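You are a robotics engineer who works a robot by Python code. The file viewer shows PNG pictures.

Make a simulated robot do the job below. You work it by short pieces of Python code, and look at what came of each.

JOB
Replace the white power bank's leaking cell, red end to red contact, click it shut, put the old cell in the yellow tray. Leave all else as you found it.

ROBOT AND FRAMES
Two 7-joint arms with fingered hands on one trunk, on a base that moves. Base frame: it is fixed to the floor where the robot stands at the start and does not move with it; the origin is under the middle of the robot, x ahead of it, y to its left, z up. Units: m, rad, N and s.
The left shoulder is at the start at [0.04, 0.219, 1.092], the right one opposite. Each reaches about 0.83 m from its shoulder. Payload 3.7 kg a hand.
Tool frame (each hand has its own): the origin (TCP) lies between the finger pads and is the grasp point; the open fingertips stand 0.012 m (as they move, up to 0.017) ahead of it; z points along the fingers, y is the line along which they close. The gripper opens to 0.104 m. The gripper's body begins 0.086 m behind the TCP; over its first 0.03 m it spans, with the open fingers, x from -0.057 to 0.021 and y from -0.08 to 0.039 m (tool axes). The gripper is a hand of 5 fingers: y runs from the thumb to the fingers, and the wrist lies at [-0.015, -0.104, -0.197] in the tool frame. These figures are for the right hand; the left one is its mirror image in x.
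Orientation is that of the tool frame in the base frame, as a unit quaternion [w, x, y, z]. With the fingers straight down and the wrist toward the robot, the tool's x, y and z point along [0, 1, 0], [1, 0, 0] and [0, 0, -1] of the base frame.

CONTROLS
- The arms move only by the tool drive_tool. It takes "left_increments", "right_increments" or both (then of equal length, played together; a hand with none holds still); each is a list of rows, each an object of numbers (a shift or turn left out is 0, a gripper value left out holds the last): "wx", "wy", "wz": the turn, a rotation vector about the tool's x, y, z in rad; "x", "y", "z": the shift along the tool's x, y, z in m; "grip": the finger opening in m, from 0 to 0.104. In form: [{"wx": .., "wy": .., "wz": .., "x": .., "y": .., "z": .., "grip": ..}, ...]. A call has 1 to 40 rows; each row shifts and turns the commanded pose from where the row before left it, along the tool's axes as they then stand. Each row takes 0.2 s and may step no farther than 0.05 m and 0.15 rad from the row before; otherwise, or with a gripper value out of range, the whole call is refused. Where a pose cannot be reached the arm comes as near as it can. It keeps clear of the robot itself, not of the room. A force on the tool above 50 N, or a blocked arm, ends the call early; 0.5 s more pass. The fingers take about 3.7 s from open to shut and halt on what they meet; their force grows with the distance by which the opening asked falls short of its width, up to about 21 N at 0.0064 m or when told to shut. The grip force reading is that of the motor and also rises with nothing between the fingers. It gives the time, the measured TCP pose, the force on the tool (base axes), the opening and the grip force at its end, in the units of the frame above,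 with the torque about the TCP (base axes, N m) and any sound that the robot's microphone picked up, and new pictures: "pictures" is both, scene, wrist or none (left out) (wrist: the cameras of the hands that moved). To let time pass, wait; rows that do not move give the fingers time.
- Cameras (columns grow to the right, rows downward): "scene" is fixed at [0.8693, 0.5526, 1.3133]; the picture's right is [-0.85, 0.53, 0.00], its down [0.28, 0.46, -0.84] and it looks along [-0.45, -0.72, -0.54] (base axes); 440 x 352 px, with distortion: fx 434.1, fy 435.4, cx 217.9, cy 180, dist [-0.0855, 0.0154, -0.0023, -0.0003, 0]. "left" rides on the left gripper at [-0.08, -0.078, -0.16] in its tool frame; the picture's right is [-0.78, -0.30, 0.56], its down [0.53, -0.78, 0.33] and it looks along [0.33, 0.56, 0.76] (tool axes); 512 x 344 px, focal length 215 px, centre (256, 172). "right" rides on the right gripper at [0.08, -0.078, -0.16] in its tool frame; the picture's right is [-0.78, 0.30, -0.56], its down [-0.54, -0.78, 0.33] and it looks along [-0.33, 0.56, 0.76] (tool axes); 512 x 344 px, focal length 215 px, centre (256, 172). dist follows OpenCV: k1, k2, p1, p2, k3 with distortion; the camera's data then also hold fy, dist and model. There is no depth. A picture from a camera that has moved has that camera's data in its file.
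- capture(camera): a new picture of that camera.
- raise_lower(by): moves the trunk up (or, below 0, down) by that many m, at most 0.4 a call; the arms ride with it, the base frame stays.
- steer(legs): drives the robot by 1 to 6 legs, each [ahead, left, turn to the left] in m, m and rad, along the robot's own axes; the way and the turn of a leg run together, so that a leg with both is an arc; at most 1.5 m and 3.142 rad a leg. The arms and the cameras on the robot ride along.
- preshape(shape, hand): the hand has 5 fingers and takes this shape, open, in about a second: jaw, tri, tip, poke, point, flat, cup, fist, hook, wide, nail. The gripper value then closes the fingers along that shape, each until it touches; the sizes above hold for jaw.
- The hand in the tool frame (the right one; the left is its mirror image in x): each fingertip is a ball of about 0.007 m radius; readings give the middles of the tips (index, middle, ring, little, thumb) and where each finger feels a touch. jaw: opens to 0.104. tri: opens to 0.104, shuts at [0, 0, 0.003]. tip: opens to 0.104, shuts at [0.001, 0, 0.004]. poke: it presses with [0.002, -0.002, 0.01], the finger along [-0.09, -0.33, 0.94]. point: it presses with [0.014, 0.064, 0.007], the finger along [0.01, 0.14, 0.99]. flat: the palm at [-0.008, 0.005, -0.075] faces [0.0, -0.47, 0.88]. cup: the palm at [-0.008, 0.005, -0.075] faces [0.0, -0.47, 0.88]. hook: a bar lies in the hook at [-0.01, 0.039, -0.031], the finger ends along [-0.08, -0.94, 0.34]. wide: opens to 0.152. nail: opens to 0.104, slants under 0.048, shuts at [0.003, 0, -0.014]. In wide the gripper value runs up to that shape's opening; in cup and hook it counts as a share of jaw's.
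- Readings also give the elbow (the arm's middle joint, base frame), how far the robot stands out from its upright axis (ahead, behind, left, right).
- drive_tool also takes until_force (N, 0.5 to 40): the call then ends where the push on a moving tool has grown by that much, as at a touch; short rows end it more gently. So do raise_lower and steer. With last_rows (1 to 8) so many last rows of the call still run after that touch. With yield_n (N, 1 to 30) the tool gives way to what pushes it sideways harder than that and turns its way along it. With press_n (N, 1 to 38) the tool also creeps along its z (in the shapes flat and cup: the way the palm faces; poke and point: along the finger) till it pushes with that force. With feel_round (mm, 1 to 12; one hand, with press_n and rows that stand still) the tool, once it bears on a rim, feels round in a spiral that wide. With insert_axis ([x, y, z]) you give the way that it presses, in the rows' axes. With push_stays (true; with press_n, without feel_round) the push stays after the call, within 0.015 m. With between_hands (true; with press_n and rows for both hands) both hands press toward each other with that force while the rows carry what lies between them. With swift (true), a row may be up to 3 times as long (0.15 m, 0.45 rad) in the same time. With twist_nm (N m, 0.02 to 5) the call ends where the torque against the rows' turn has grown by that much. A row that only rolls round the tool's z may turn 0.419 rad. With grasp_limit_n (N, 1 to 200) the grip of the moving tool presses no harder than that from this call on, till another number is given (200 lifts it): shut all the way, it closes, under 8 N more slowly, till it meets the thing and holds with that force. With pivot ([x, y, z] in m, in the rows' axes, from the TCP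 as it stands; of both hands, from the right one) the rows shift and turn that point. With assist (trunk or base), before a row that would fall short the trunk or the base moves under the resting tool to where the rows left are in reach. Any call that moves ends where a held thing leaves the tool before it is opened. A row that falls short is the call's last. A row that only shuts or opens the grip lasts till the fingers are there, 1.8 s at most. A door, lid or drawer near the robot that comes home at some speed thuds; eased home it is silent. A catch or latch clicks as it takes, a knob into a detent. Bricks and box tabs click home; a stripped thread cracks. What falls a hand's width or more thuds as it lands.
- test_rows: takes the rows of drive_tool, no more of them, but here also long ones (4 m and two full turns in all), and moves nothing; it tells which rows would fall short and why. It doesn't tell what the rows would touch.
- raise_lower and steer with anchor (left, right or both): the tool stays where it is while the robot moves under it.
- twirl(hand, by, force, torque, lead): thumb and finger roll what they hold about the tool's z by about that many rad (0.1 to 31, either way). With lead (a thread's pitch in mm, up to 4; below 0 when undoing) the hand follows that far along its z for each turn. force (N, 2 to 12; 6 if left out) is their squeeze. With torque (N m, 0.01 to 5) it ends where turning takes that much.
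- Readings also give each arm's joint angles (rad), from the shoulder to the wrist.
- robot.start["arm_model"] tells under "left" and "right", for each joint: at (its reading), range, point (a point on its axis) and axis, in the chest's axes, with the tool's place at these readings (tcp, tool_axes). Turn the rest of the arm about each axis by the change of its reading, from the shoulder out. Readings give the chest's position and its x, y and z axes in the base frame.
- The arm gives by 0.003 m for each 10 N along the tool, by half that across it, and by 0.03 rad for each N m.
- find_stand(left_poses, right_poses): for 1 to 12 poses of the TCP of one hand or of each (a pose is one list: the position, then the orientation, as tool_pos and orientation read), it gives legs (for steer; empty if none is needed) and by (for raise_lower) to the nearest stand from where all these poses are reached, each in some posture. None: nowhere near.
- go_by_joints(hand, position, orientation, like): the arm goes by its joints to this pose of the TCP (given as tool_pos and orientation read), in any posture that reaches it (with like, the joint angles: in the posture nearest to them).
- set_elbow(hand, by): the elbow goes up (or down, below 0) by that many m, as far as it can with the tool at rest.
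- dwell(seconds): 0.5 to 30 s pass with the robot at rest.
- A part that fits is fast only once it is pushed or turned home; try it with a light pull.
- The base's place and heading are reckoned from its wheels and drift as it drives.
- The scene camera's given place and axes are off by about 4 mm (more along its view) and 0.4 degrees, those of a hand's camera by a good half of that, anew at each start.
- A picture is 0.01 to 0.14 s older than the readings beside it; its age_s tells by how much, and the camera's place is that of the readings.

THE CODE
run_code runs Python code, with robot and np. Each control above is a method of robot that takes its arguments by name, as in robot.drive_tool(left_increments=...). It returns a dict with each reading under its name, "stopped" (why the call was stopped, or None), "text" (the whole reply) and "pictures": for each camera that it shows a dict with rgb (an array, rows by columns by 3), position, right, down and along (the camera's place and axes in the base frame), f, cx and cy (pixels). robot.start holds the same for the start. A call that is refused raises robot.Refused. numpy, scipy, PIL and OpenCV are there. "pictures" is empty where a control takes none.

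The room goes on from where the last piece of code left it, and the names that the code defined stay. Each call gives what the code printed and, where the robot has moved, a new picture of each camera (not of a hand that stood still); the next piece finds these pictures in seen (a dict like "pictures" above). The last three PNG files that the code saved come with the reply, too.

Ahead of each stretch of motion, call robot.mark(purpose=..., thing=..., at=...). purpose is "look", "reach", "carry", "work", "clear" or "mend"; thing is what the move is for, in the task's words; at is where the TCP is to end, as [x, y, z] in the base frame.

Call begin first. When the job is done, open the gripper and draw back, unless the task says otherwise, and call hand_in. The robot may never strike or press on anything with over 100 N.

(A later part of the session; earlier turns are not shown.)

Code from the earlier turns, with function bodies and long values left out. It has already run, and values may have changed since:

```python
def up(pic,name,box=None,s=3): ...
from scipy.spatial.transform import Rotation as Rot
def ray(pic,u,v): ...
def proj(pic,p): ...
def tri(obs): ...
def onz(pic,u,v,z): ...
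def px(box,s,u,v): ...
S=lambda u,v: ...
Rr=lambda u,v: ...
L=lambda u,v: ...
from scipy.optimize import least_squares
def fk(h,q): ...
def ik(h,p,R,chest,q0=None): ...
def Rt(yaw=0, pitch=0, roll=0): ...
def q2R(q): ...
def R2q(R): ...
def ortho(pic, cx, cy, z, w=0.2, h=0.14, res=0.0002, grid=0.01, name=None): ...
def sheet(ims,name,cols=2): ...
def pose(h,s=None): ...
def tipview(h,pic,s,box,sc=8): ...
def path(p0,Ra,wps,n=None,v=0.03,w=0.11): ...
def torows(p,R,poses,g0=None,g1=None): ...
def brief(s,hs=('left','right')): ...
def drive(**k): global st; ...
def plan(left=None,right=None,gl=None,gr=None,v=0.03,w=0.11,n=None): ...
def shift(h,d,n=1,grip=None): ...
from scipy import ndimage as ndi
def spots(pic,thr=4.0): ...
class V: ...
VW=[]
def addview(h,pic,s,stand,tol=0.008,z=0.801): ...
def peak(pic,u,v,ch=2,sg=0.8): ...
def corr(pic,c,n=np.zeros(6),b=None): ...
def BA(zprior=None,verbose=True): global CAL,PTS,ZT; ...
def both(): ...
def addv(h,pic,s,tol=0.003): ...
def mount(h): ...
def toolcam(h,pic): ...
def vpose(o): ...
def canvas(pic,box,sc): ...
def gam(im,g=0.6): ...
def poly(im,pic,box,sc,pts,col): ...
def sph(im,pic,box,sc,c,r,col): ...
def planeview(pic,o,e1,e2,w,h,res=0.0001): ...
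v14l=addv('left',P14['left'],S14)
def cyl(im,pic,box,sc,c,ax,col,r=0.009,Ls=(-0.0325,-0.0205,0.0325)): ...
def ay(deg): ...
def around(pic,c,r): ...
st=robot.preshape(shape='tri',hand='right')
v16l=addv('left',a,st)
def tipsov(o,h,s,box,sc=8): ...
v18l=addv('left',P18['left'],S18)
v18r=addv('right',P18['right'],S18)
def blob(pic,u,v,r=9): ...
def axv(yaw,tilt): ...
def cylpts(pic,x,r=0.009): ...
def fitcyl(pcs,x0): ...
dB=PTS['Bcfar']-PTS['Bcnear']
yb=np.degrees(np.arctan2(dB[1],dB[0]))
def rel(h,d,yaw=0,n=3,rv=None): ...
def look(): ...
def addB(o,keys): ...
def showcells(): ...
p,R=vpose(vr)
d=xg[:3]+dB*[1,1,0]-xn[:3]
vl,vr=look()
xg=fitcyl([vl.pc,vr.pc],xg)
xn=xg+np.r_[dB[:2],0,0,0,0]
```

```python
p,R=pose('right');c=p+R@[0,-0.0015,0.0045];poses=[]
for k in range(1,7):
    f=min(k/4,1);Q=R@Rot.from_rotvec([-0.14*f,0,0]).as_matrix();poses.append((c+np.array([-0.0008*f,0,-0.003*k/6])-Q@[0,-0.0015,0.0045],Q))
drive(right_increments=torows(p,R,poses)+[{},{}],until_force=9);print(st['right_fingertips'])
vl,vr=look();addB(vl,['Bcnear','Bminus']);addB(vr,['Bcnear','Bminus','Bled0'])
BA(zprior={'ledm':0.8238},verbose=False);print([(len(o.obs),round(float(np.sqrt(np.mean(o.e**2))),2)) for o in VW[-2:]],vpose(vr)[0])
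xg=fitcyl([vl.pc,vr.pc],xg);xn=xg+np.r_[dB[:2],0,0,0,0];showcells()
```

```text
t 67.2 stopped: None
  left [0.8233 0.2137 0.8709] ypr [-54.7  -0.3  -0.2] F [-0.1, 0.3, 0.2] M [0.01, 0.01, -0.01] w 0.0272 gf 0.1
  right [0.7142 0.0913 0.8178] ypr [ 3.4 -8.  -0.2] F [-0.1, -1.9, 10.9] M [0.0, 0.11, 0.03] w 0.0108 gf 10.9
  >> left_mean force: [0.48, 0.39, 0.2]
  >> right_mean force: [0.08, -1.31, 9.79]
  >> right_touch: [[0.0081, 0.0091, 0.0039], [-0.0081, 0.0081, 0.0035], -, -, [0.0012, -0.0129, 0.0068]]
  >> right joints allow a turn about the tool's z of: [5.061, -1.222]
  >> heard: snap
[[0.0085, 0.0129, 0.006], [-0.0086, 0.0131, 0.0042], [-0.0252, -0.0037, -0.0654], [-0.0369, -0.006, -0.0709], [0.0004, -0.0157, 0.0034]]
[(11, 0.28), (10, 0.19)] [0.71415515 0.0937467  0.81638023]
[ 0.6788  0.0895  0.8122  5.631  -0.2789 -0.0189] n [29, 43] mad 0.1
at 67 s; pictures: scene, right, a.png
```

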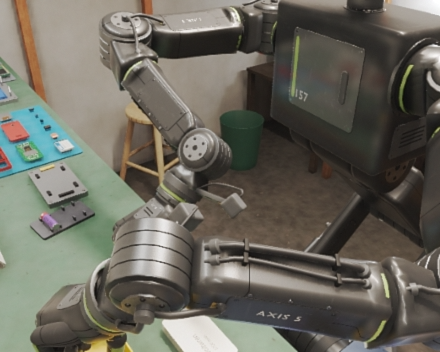

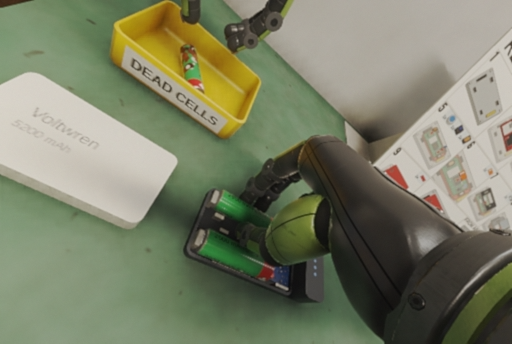

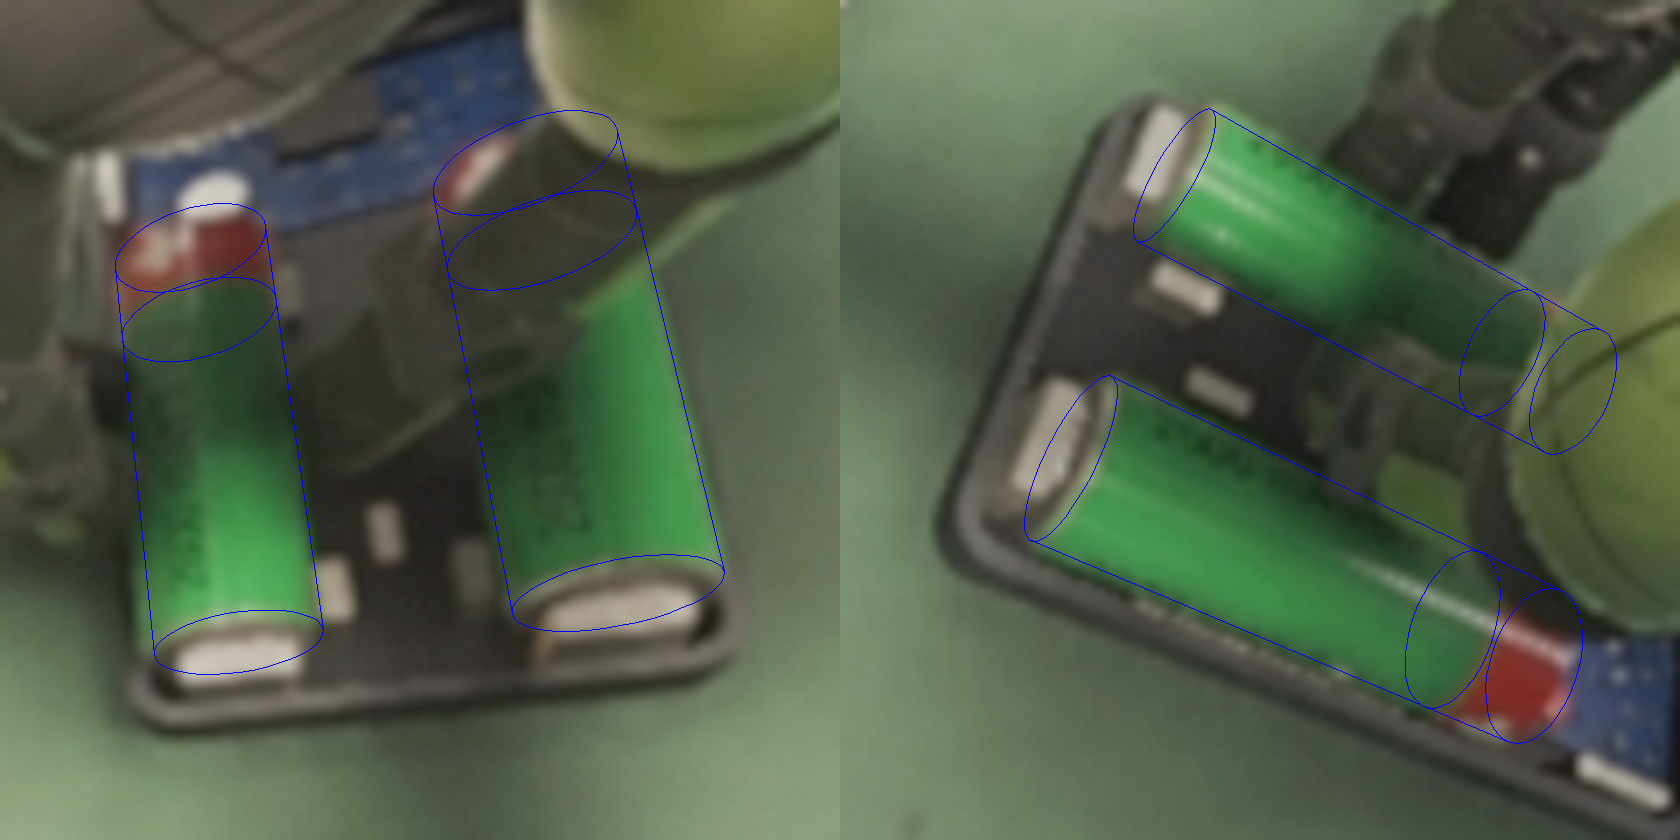

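```python
robot.mark(purpose='clear',thing="new green cell",at=[0.715,0.092,0.845])
drive(right_increments=shift('right',[0,0,0.0035],2)+[{'grip':0.0205},{}]);print(st['right_fingertips'])
```

```text
t 68.8 stopped: None
  left [0.8235 0.2137 0.8708] ypr [-54.7  -0.3  -0.2] F [0.5, -1.1, 0.1] M [-0.03, -0.01, 0.02] w 0.0272 gf 0.1
  right [0.7128 0.0929 0.8159] ypr [ 3.4 -7.9 -0.2] F [1.6, 0.2, 3.3] M [-0.05, 0.03, -0.01] w 0.021 gf 0.0
  >> left_mean force: [0.26, -0.05, 0.02]
  >> right_mean force: [1.42, -0.45, 2.53]
  >> right_touch: [-, -, -, -, [0.0015, -0.0216, 0.0078]]
  >> right joints allow a turn about the tool's z of: [5.061, -1.222]
[[0.0081, 0.0169, 0.0053], [-0.0081, 0.0175, 0.0036], [-0.0252, -0.0037, -0.0654], [-0.0369, -0.006, -0.0709], [-0.0009, -0.0198, 0.0031]]
at 69 s; pictures: scene, right
```

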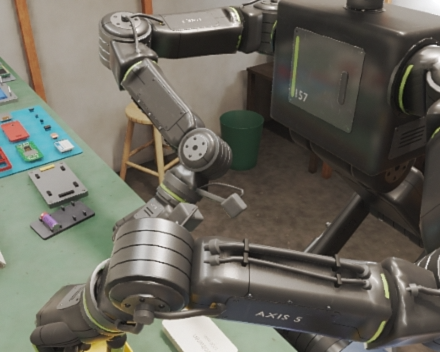

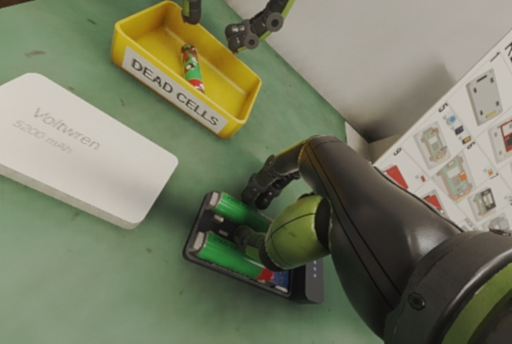

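```python
def rectpts(x,L,W,n=14,m=0.008):
    # x: centre(3), yaw, tilt about long axis, tilt about short axis (deg)
    R=Rot.from_euler('ZYX',[x[3],x[4],x[5]],degrees=True).as_matrix();P=[];T=[];O=[]
    for s in(1,-1):
        for l in np.linspace(-L/2+m,L/2-m,2*n): P.append([s*W/2,l,0]);T.append([0,1,0]);O.append([s,0,0])
        for l in np.linspace(-W/2+m,W/2-m,n): P.append([l,s*L/2,0]);T.append([1,0,0]);O.append([0,s,0])
    return np.array(P)@R.T+x[:3],np.array(T)@R.T,np.array(O)@R.T
def rrect(x,L,W,dz=0,r=0.006):
    R=Rot.from_euler('ZYX',[x[3],x[4],x[5]],degrees=True).as_matrix();P=[]
    for k,(sx,sy) in enumerate(((1,1),(-1,1),(-1,-1),(1,-1))):
        for t in np.linspace(0,np.pi/2,6)+k*np.pi/2: P.append([sx*(W/2-r)+r*np.cos(t),sy*(L/2-r)+r*np.sin(t),dz])
    P.append(P[0]);return np.array(P)@R.T+x[:3]
sheet([ortho(o.pc,0.689,0.219,0.819,w=0.13,h=0.085,res=0.00016) for o in (v14l,v16l,v18r,vr)],'a.png')
pr_,Rr_=pose('right');pl_,Rl=pose('left')
RW=Rt(58,-15)
pathR=path(pr_,Rr_,[(pr_+[0.0008,0,0.022],Rr_),(pr_+[0.002,-0.012,0.048],Rt(8,-8)),([0.718,-0.035,0.872],RW)],14,v=0.012,w=0.11)
pathL=path(pl_,Rl,[([0.72,0.222,0.868],Rt(-3)),([0.690,0.2195,0.845],Rt(4))],13,v=0.02)
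pathL=[(pl_,Rl)]*7+pathL;pathR+= [pathR[-1]]*6
print([round(float(np.linalg.norm(a[0]+a[1]@[-.08,-.078,-.16]-b[0]-b[1]@[.08,-.078,-.16])),3) for a,b in zip(pathL,pathR)])
pl=dict(left_increments=torows(pl_,Rl,pathL),right_increments=torows(pr_,Rr_,pathR))
for r in pl['left_increments'][7:]: r['grip']=0.074
print(robot.test_rows(**pl)['text'])
```

```text
[0.136, 0.132, 0.13, 0.133, 0.142, 0.163, 0.187, 0.206, 0.224, 0.241, 0.254, 0.263, 0.269, 0.274, 0.262, 0.251, 0.243, 0.237, 0.232, 0.228]
every row is in reach
left fingertips at the last pose, as now bent (base frame): [[0.712, 0.212, 0.841], [0.711, 0.23, 0.841], [0.682, 0.244, 0.9], [0.681, 0.255, 0.907], [0.67, 0.218, 0.841]]
right fingertips at the last pose, as now bent (base frame): [[0.721, -0.017, 0.871], [0.735, -0.025, 0.872], [0.729, -0.068, 0.934], [0.737, -0.077, 0.938], [0.71, -0.052, 0.863]]
at 69 s; pictures: scene, a.png
```

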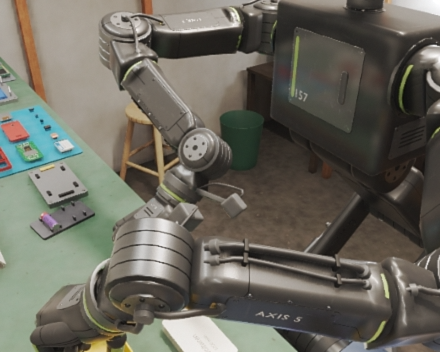

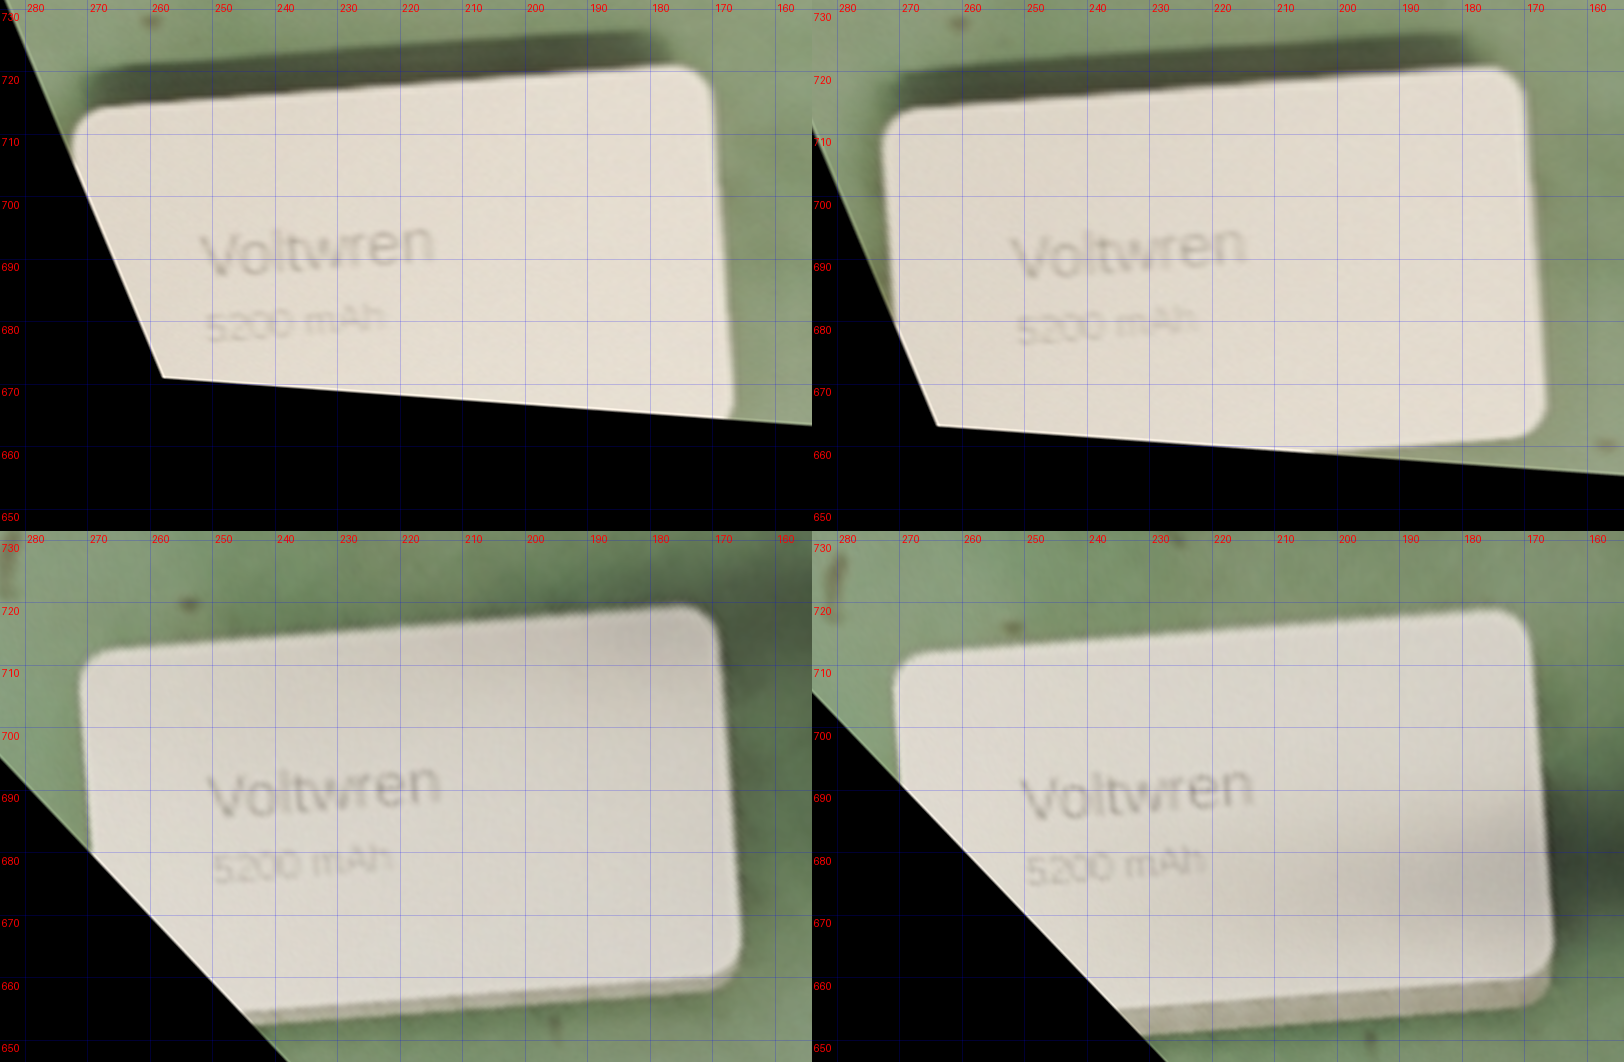

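```python
pathL=[(pl_,Rl)]*5+path(pl_,Rl,[([0.72,0.222,0.868],Rt(-3)),([0.6878,0.2192,0.840],Rt(4.2))],13,v=0.02)
pl=dict(left_increments=torows(pl_,Rl,pathL),right_increments=torows(pr_,Rr_,pathR[:18]))
for r in pl['left_increments'][5:]: r['grip']=0.074
robot.mark(purpose='reach',thing="white power bank's cover",at=[0.6878,0.2192,0.8145])
drive(**pl)
vl,vr=look();v20l,v20r=vl,vr;S20=st
addB(vl,['Bcnear','Bcfar','Bminus']);addB(vr,['Bled0','Bled1','Bled2','Bled3'])
for o in(vl,vr):
    print({k:(np.array(v)-proj(o.pc,PTS[k])[0]).round(1).tolist() for k,v in o.obs.items()})
    o.obs={(k if k[0]=='s' else 'C'+k[1:]):v for k,v in o.obs.items()}
BA(zprior={'ledm':0.8238},verbose=False);print(vpose(vl)[0])
xg=fitcyl([vl.pc,vr.pc],xg);xn=fitcyl([vl.pc,vr.pc],xn);print(xn-xg)
up(vl.pic,'l.png',(322,40,512,220),7);up(vr.pic,'r.png',(130,110,280,260),7)
ortho(vl.pc,0.70,0.085,0.812,w=0.115,h=0.08,res=0.000125,name='a.png')
```

```text
t 72.9 stopped: None
  left [0.687  0.221  0.8394] ypr [ 4.3 -0.2 -0.2] F [0.3, 0.0, 0.3] M [0.02, -0.03, 0.02] w 0.0736 gf 0.1
  right [ 0.7181 -0.0375  0.8702] ypr [ 57.9 -15.3  -0. ] F [-0.5, 0.7, -0.4] M [0.02, -0.01, 0.0] w 0.0211 gf 0.1
  >> left joints allow a turn about the tool's z of: [4.014, -1.745]
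  >> right joints allow a turn about the tool's z of: [6.109, 0.0]
{'s7': [1.4, -0.8], 's6': [2.2, -1.1], 's11': [1.2, -0.8], 's8': [1.6, -0.8], 's5': [1.5, -0.7], 's3': [2.0, -0.9], 's1': [2.3, -1.1], 's0': [1.1, -0.2]}
{'s0': [-0.0, 0.7], 's3': [0.1, 0.6], 's1': [0.1, 0.5], 's8': [-0.4, 0.3], 's17': [-0.1, 0.2], 's19': [0.0, 0.4], 's18': [-0.3, 0.0], 's20': [-0.2, 0.3]}
[0.68984622 0.22014209 0.83972209]
[ 0.6752  0.0894  0.8123  6.652  -0.6634 -0.0189] n [74, 70] mad 0.2
[ 0.7116  0.0937  0.8127  4.9585 -1.1881 -0.0189] n [74, 68] mad 0.4
[ 3.63919315e-02  4.23527342e-03  3.30891714e-04 -1.69347843e+00
 -5.24684447e-01  7.61058195e-06]
at 73 s; pictures: scene, right, left, l.png, r.png, a.png
```

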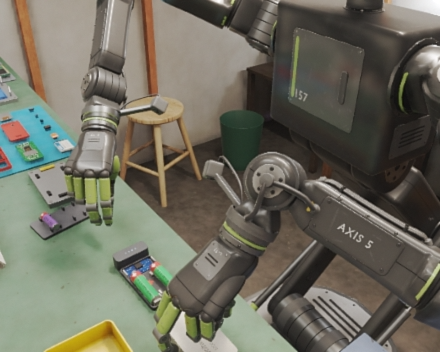

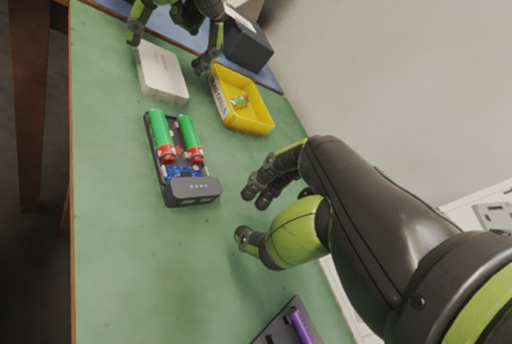

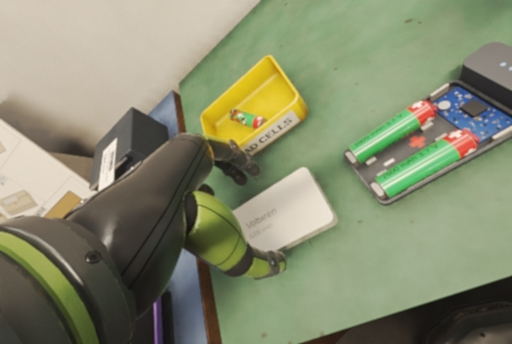

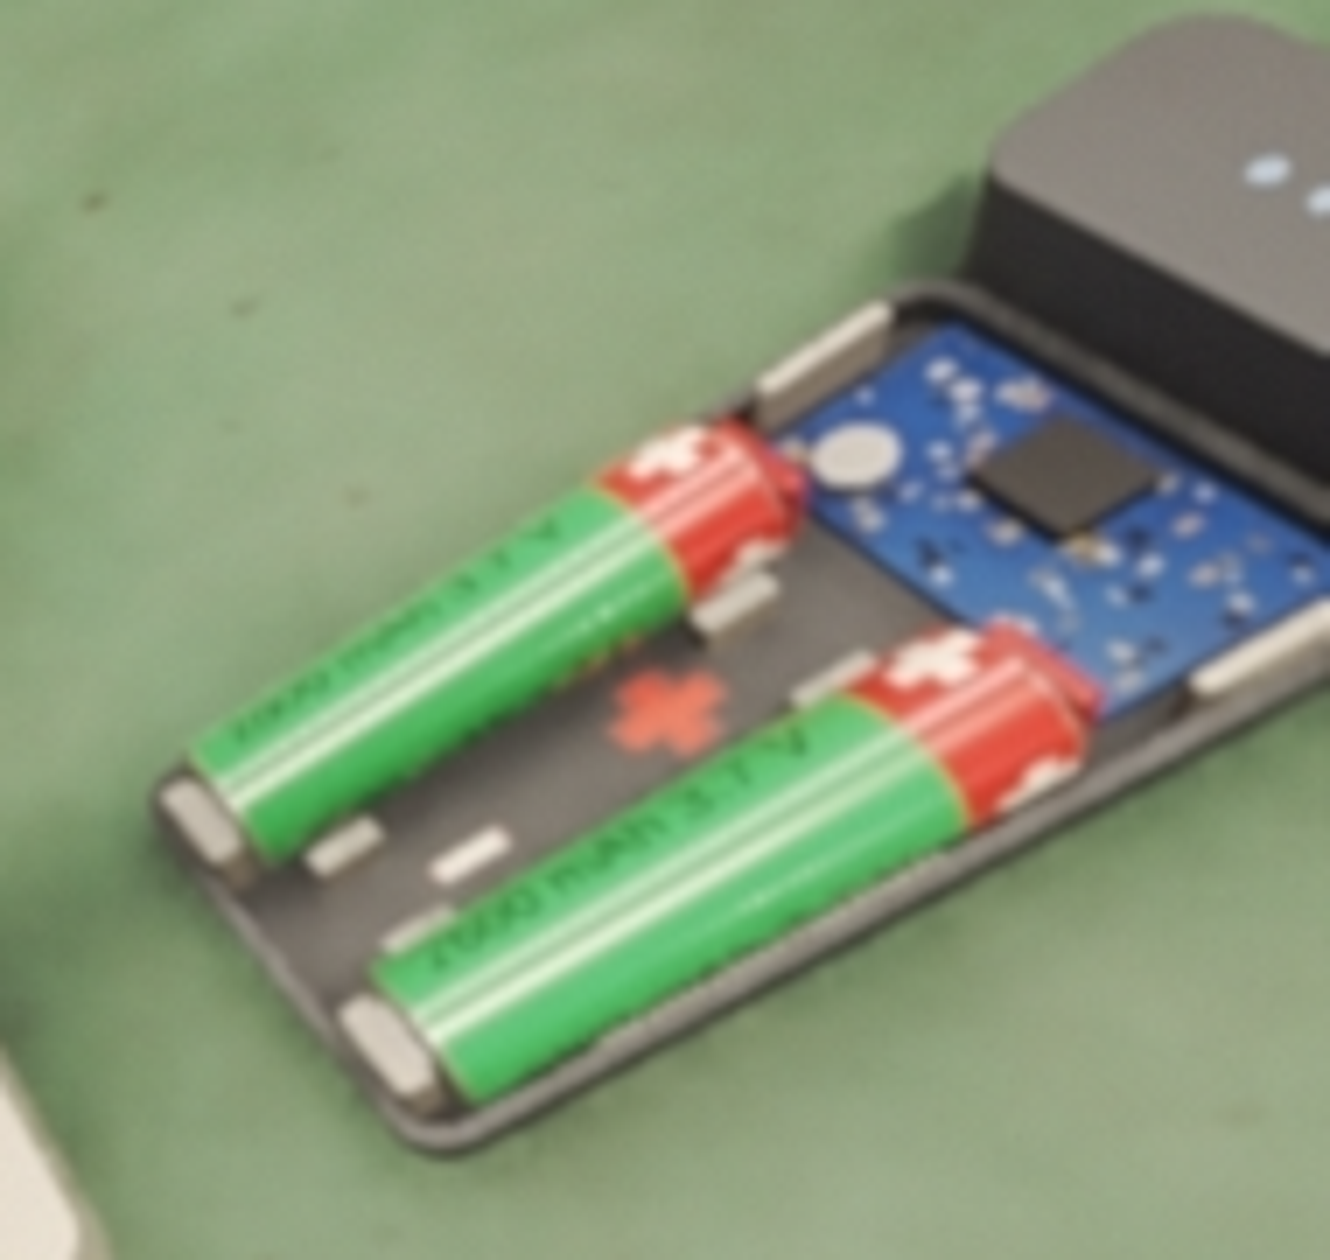

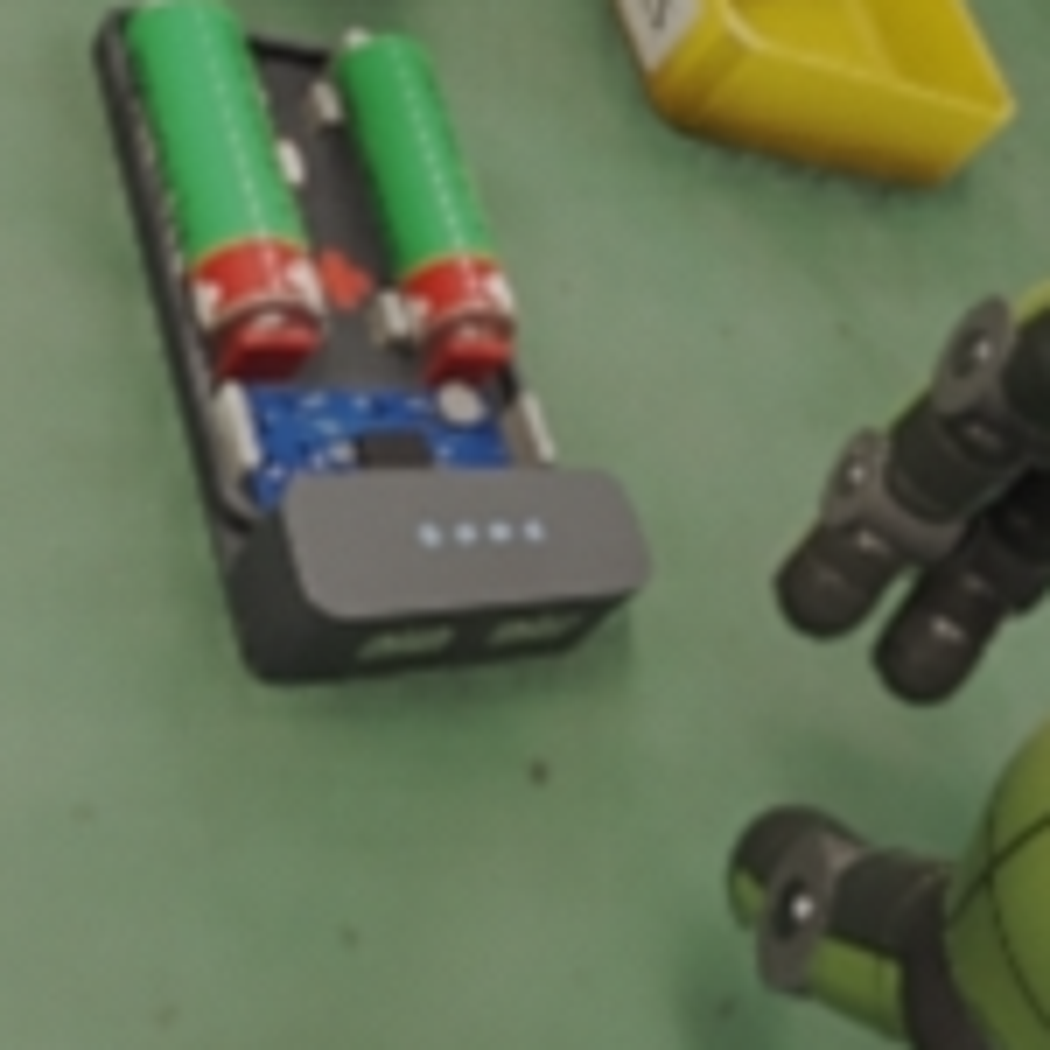

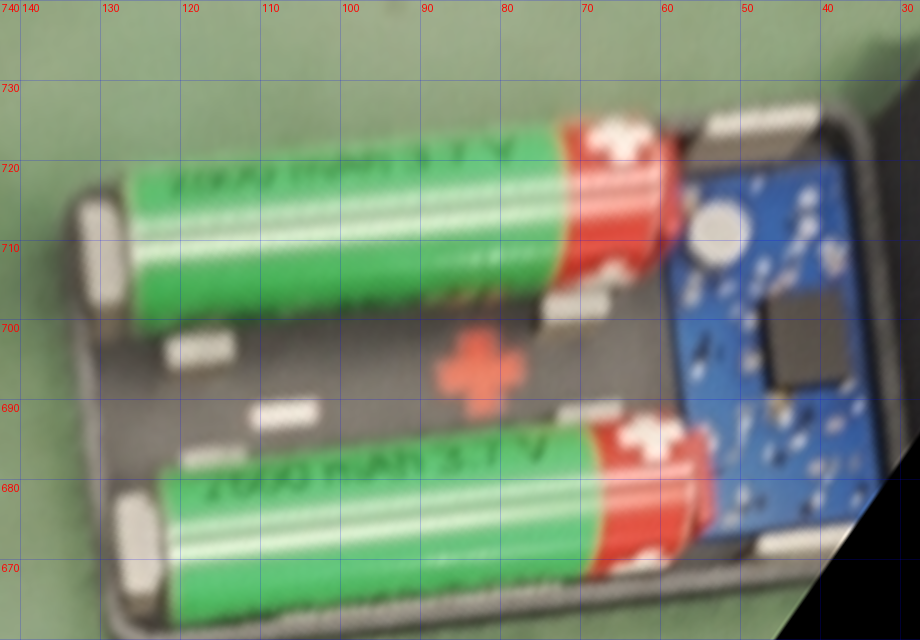

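```python
for k,uv in enumerate([(430,535),(467,533),(501,531),(535,531)]): v20r.obs['Cled%d'%k]=peak(v20r.pic,*px((130,110),7,*uv))
v20l.obs['Cled3']=peak(v20l.pic,*px((322,40),7,1267,170))
v20l.obs['Ccap']=blob(v20l.pic,*px((322,40),7,856,456),r=11);v20r.obs['Ccap']=blob(v20r.pic,*px((130,110),7,459,402),r=6)
BA(zprior={'ledm':0.8238},verbose=False);print(PTS['Cled3'],PTS['Ccap'])
led=np.mean([onz(v20r.pc,*v20r.obs['Cled%d'%k],0.8241) for k in range(4)],0);mid=(xg[:3]+xn[:3])/2
yb=np.degrees(np.arctan2(led[0]-mid[0],mid[1]-led[1]));lc=led+ay(yb)*0.0645;print(led,mid,yb,lc)
drive(left_increments=shift('left',[-0.0003,-0.001,-0.018],3)+shift('left',[0,0,-0.0072],2),until_force=4)
drive(left_increments=[{'grip':0.045},{},{}],grasp_limit_n=14);print(st['left_fingertips'])
S21=st
if st['stopped'] is None and 0.05<st['left_gripper_width']<0.062 and abs(yb-6.3)<1.5:
    robot.mark(purpose='carry',thing="white power bank's cover",at=[lc[0],lc[1],0.820])
    p,R=pose('left')
    drive(**plan(left=[(p+[0,0,0.028],R),([0.691,0.16,0.860],Rt(5)),([lc[0],lc[1]+0.012,0.855],Rt(yb)),([lc[0]+0.0003,lc[1]+0.001,0.844],Rt(yb))],v=0.018))
vl,vr=look();v22l,v22r=vl,vr;S22=st
up(vl.pic,'l.png',(200,130,380,290),7);up(vr.pic,'r.png',(120,70,270,220),7)
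```

```text
[0.71094843 0.0181999  0.82444328] [0.7119617  0.0514694  0.80971054]
[0.7023 0.0175 0.8241] [0.69337842 0.09155502 0.81250359] 6.869450040478555 [0.69458532 0.08153697 0.8241    ]
t 74.4 stopped: None
  left [0.6869 0.2197 0.8128] ypr [ 4.3 -0.1 -0.1] F [0.2, 0.1, -0.1] M [-0.01, 0.03, 0.01] w 0.0736 gf 0.0
  right [ 0.7181 -0.0374  0.8701] ypr [ 57.9 -15.3  -0. ] F [-0.6, -0.4, -0.4] M [0.02, 0.05, 0.0] w 0.0211 gf 0.0
  >> left joints allow a turn about the tool's z of: [4.014, -1.745]
t 76.1 stopped: None
  left [0.6867 0.2194 0.8128] ypr [4.1 0.  0. ] F [-0.6, -0.2, 0.6] M [-0.01, 0.0, -0.02] w 0.0542 gf 13.9
  right [ 0.7181 -0.0374  0.8701] ypr [ 57.9 -15.3  -0. ] F [0.8, 0.2, 0.2] M [-0.03, -0.02, 0.02] w 0.0211 gf 0.0
  >> left_mean force: [-0.17, 0.03, 0.06]
  >> left_touch: [[-0.0086, 0.0282, 0.0038], [0.0089, 0.0292, 0.0031], -, -, [0.0006, -0.03, 0.0023]]
  >> right_mean force: [-0.07, 0.22, -0.2]
  >> left joints allow a turn about the tool's z of: [4.014, -1.745]
[[-0.0088, 0.0334, 0.0049], [0.0087, 0.0336, 0.0043], [0.025, -0.0062, -0.0643], [0.0355, -0.0071, -0.069], [0.0001, -0.0366, 0.0025]]
t 79.1 stopped: None
  left [0.6982 0.0804 0.8453] ypr [ 6.8 -0.2  0.5] F [0.0, 0.4, -0.3] M [0.0, 0.03, 0.02] w 0.0542 gf 14.3
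  right [ 0.7182 -0.0384  0.8717] ypr [ 57.9 -15.3  -0. ] F [0.7, -0.2, 0.7] M [0.01, -0.01, 0.0] w 0.0211 gf 0.1
  >> left_touch: [[-0.0087, 0.0289, 0.0043], [0.0093, 0.0296, 0.0031], -, -, [-0.0004, -0.0306, 0.0024]]
  >> left joints allow a turn about the tool's z of: [4.189, -1.571]
at 79 s; pictures: scene, left, l.png, r.png
```

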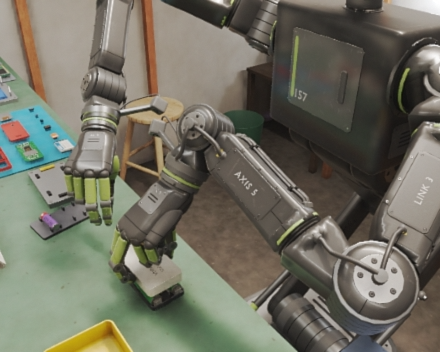

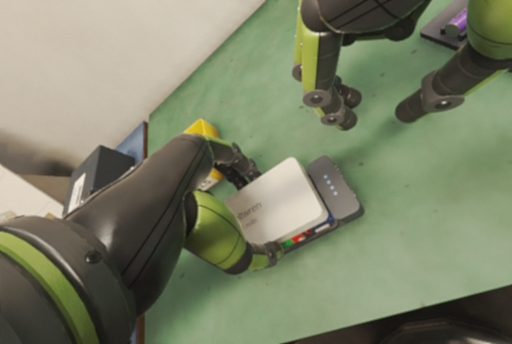

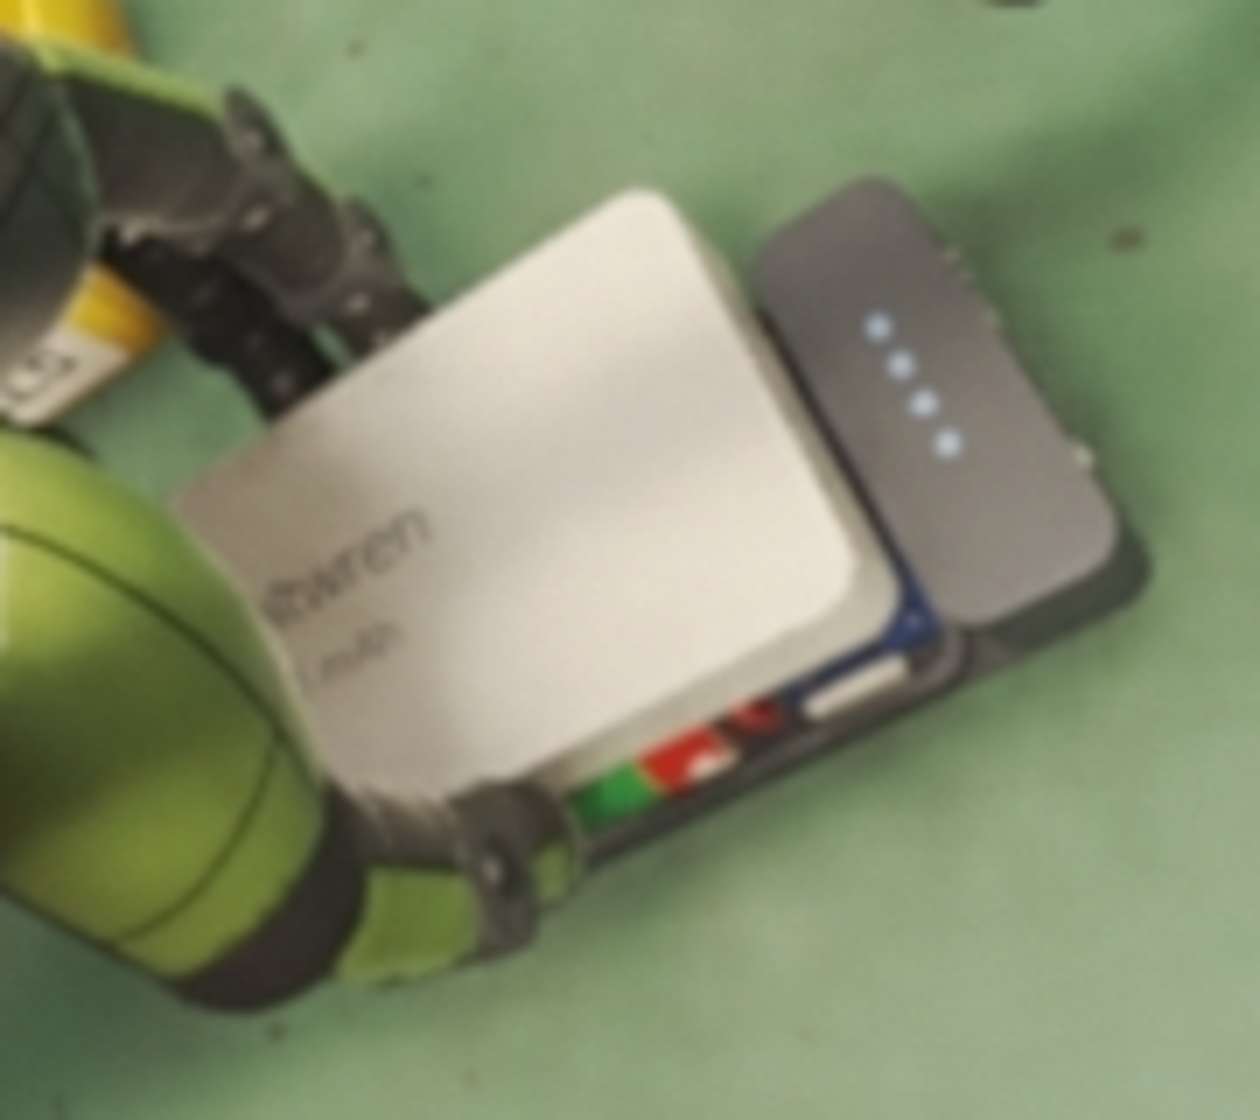

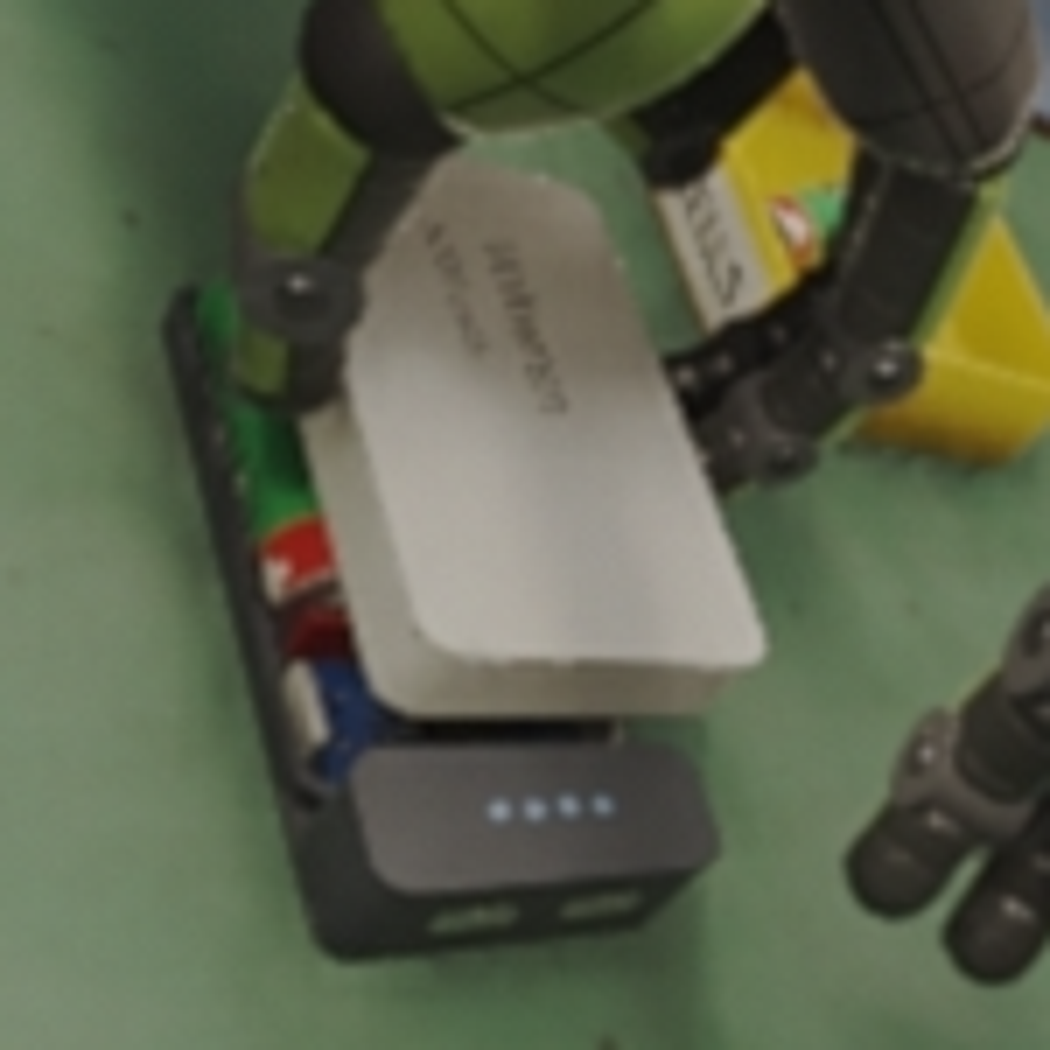

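```python
for k,uv in enumerate([(500,811),(537,808),(569,805),(603,804)]): v22r.obs['Cled%d'%k]=peak(v22r.pic,*px((120,70),7,*uv))
for k,uv in enumerate([(947,443),(924,404),(901,365),(878,327)]): v22l.obs['Cled%d'%k]=peak(v22l.pic,*px((200,130),7,*uv))
BA(zprior={'ledm':0.8238},verbose=False);print([(len(o.obs),round(float(np.sqrt(np.mean(o.e**2))),2)) for o in VW[-4:]],vpose(v22l)[0])
def fitrect(pcs,x0,L=0.103,W=0.060,tiltsd=1.0):
    x=np.array(x0,float);x0=x.copy()
    for it in range(5):
        E=[];rg=4 if it<2 else 2
        for pc in pcs:
            G=np.asarray(pc['rgb']).astype(float)[...,[0,2]].mean(-1)
            P,T,O=rectpts(x,L,W);uv=proj(pc,P);t=proj(pc,P+T*1e-4)-uv;n=np.stack([t[:,1],-t[:,0]],1);n/=np.linalg.norm(n,axis=1)[:,None]
            n*=np.sign(((proj(pc,P+O*0.001)-uv)*n).sum(1))[:,None]
            s=np.arange(-rg,rg+.01,.1);pts=uv[:,None]+s[None,:,None]*n[:,None]
            pr=ndi.map_coordinates(ndi.gaussian_filter(G,0.6),[pts[...,1],pts[...,0]],order=3,mode='nearest');g=-np.gradient(pr,axis=1)*10;k=g.argmax(1)
            ok=(g.max(1)>7)&(k>2)&(k<len(s)-3)&(pr[:,0]>100);E.append((uv+s[k][:,None]*n,n,ok))
        def f(y): return np.concatenate([(((proj(pc,rectpts(y,L,W)[0])-e)*n).sum(1))[ok] for pc,(e,n,ok) in zip(pcs,E)]+[(y-x0)/np.array([.02,.02,.02,20,tiltsd,tiltsd])])
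        sol=least_squares(f,x,loss='soft_l1',f_scale=.3,x_scale=[.001,.001,.001,1,1,1]);x=sol.x
    print(x.round(4),'n',[int(e[2].sum()) for e in E],'mad',np.median(abs(sol.fun)).round(2));return x
np.set_printoptions(suppress=True)
x0l=fitrect([VW[2].pc,VW[4].pc,VW[5].pc],[0.6985,0.0803,0.824,3.9,0,0])
l0=np.mean([PTS['led%d'%k] for k in range(4)],0);off0=Rot.from_euler('z',-x0l[3],degrees=True).apply(x0l[:3]-l0);print('seat rel LEDs',off0)
led=np.mean([PTS['Cled%d'%k] for k in range(4)],0)
xg=fitcyl([v20l.pc,v20r.pc],xg)
dd=xg[:2]-led[:2];yb=np.degrees(np.arctan2(-dd[0],dd[1])-np.arcsin(0.01806/np.linalg.norm(dd)));print('yaw',yb)
xs=np.r_[led+Rot.from_euler('z',yb,degrees=True).apply(off0*[0,1,1]),yb,0,0];print('seat',xs)
p,R=vpose(v22l)
xl=fitrect([v22l.pc,v22r.pc],list(p+[-0.002,0,0.0055])+[6.8,0,0]);print('delta',xs-xl)
def showlid(vl,vr):
    ims=[]
    for o,box in((vl,(215,135,375,275)),(vr,(125,75,255,215))):
        im=gam(canvas(o.pic,box,6),.7)
        for dz in(0,-0.0185): poly(im,o.pc,box,6,rrect(xl,.103,.06,dz),'blue')
        poly(im,o.pc,box,6,rrect(xs,.103,.06,-0.0185),'red')
        poly(im,o.pc,box,6,rrect(np.r_[led,yb,0,0],.024,.06,0),'red')
        ims.append(im)
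    sheet(ims,'a.png')
showlid(v22l,v22r)
box=(332,40,512,220);im=canvas(v20l.pic,box,6);poly(im,v20l.pc,box,6,rrect(xs,.103,.06,-0.0185),'red');poly(im,v20l.pc,box,6,rrect(np.r_[led,yb,0,0],.024,.06,0),'red');im.save('b.png')
```

```text
[(10, 0.16), (13, 0.08), (18, 0.15), (11, 0.05)] [0.698952   0.08135745 0.84584204]
[ 0.6988  0.0791  0.8248  4.5739 -1.1671  0.7022] n [64, 65, 80] mad 0.2
seat rel LEDs [0.00030623 0.06334346 0.00029846]
[ 0.6752  0.0894  0.8124  6.6769 -0.5824 -0.0189] n [74, 70] mad 0.19
yaw 6.878214411629948
seat [0.69449679 0.08013191 0.82480847 6.87821441 0.         0.        ]
[ 0.6973  0.0803  0.8494  6.6602 -0.6544  1.5194] n [50, 53] mad 0.11
delta [-0.00279931 -0.00014261 -0.02459628  0.21802725  0.65444373 -1.51936328]
at 79 s; pictures: a.png, b.png
```

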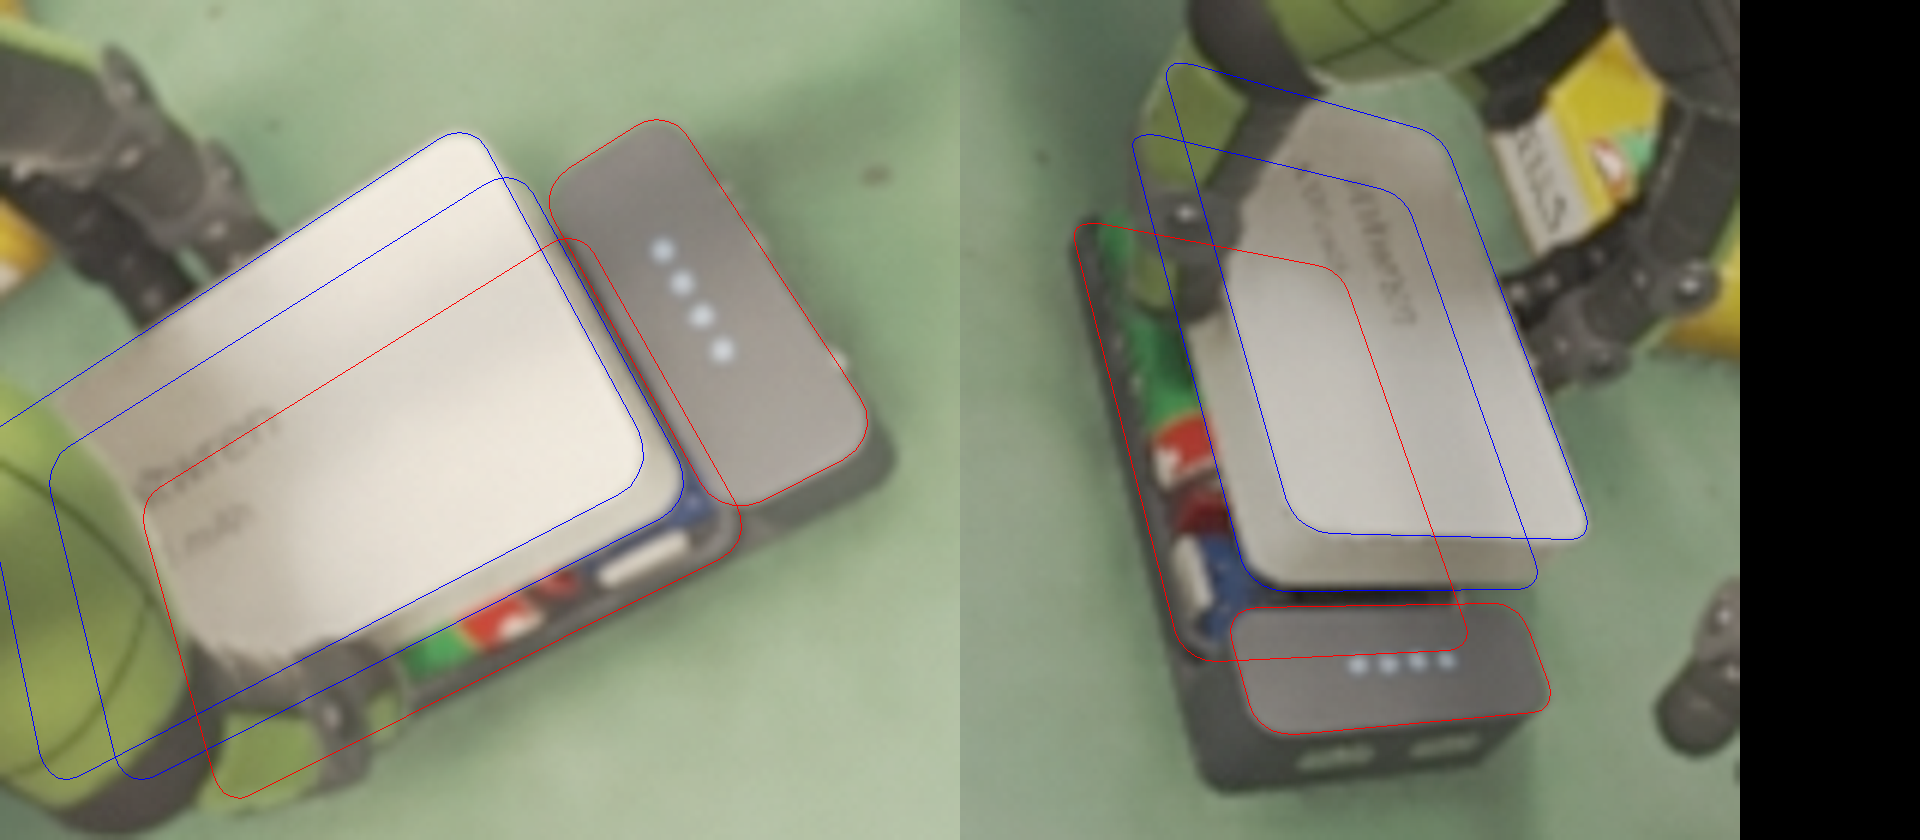

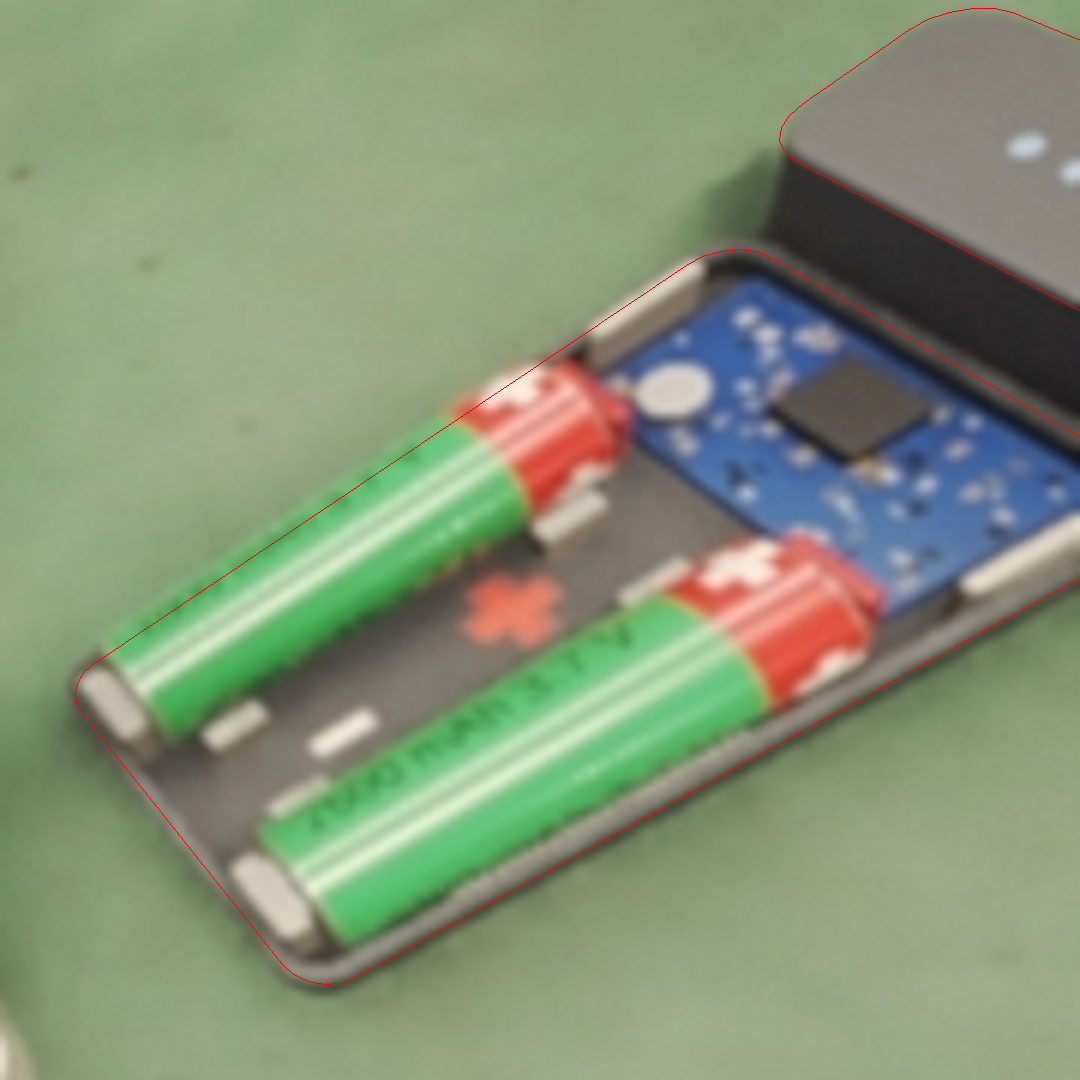

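```python
xs[:3]+=ay(yb)*0.0007
drive(left_increments=rel('left',[-0.0027,0.0011,-0.0045],n=3,rv=[-0.7,0,0.15]))
def meas():
    global vl,vr,xl,pv
    vl,vr=look()
    for o in(vl,vr): addB(o,['Cled%d'%k for k in range(4)])
    BA(zprior={'ledm':0.8238},verbose=False);p=vpose(vl)[0];print([(len(o.obs),round(float(np.sqrt(np.mean(o.e**2))),2)) for o in VW[-2:]],p)
    xl=fitrect([vl.pc,vr.pc],list(xl[:3]+p-pv)+[xl[3],0,0]);pv=p
    print('delta (bank axes)',Rot.from_euler('z',-yb,degrees=True).apply(xs[:3]-xl[:3]).round(4),(xs-xl)[3:].round(2));showlid(vl,vr)
pv=vpose(v22l)[0];meas()
```

```text
t 80.1 stopped: None
  left [0.6948 0.083  0.8404] ypr [ 7.2  0.2 -0.8] F [0.3, 0.0, -0.6] M [0.01, -0.01, 0.02] w 0.0542 gf 14.2
  right [ 0.7182 -0.0383  0.8717] ypr [ 57.9 -15.3  -0. ] F [-0.3, 0.1, 0.1] M [-0.01, -0.01, 0.0] w 0.0211 gf 0.0
  >> left_touch: [[-0.0099, 0.0295, 0.004], [0.0086, 0.0292, 0.0031], -, -, [-0.0003, -0.0311, 0.0025]]
  >> left joints allow a turn about the tool's z of: [4.189, -1.571]
[(15, 0.15), (12, 0.06)] [0.69634666 0.08260654 0.84065158]
[ 0.6949  0.0817  0.8436  6.9946 -0.4087  0.2097] n [53, 57] mad 0.11
delta (bank axes) [-0.0005 -0.0008 -0.0188] [-0.12  0.41 -0.21]
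at 80 s; pictures: scene, left, a.png
```

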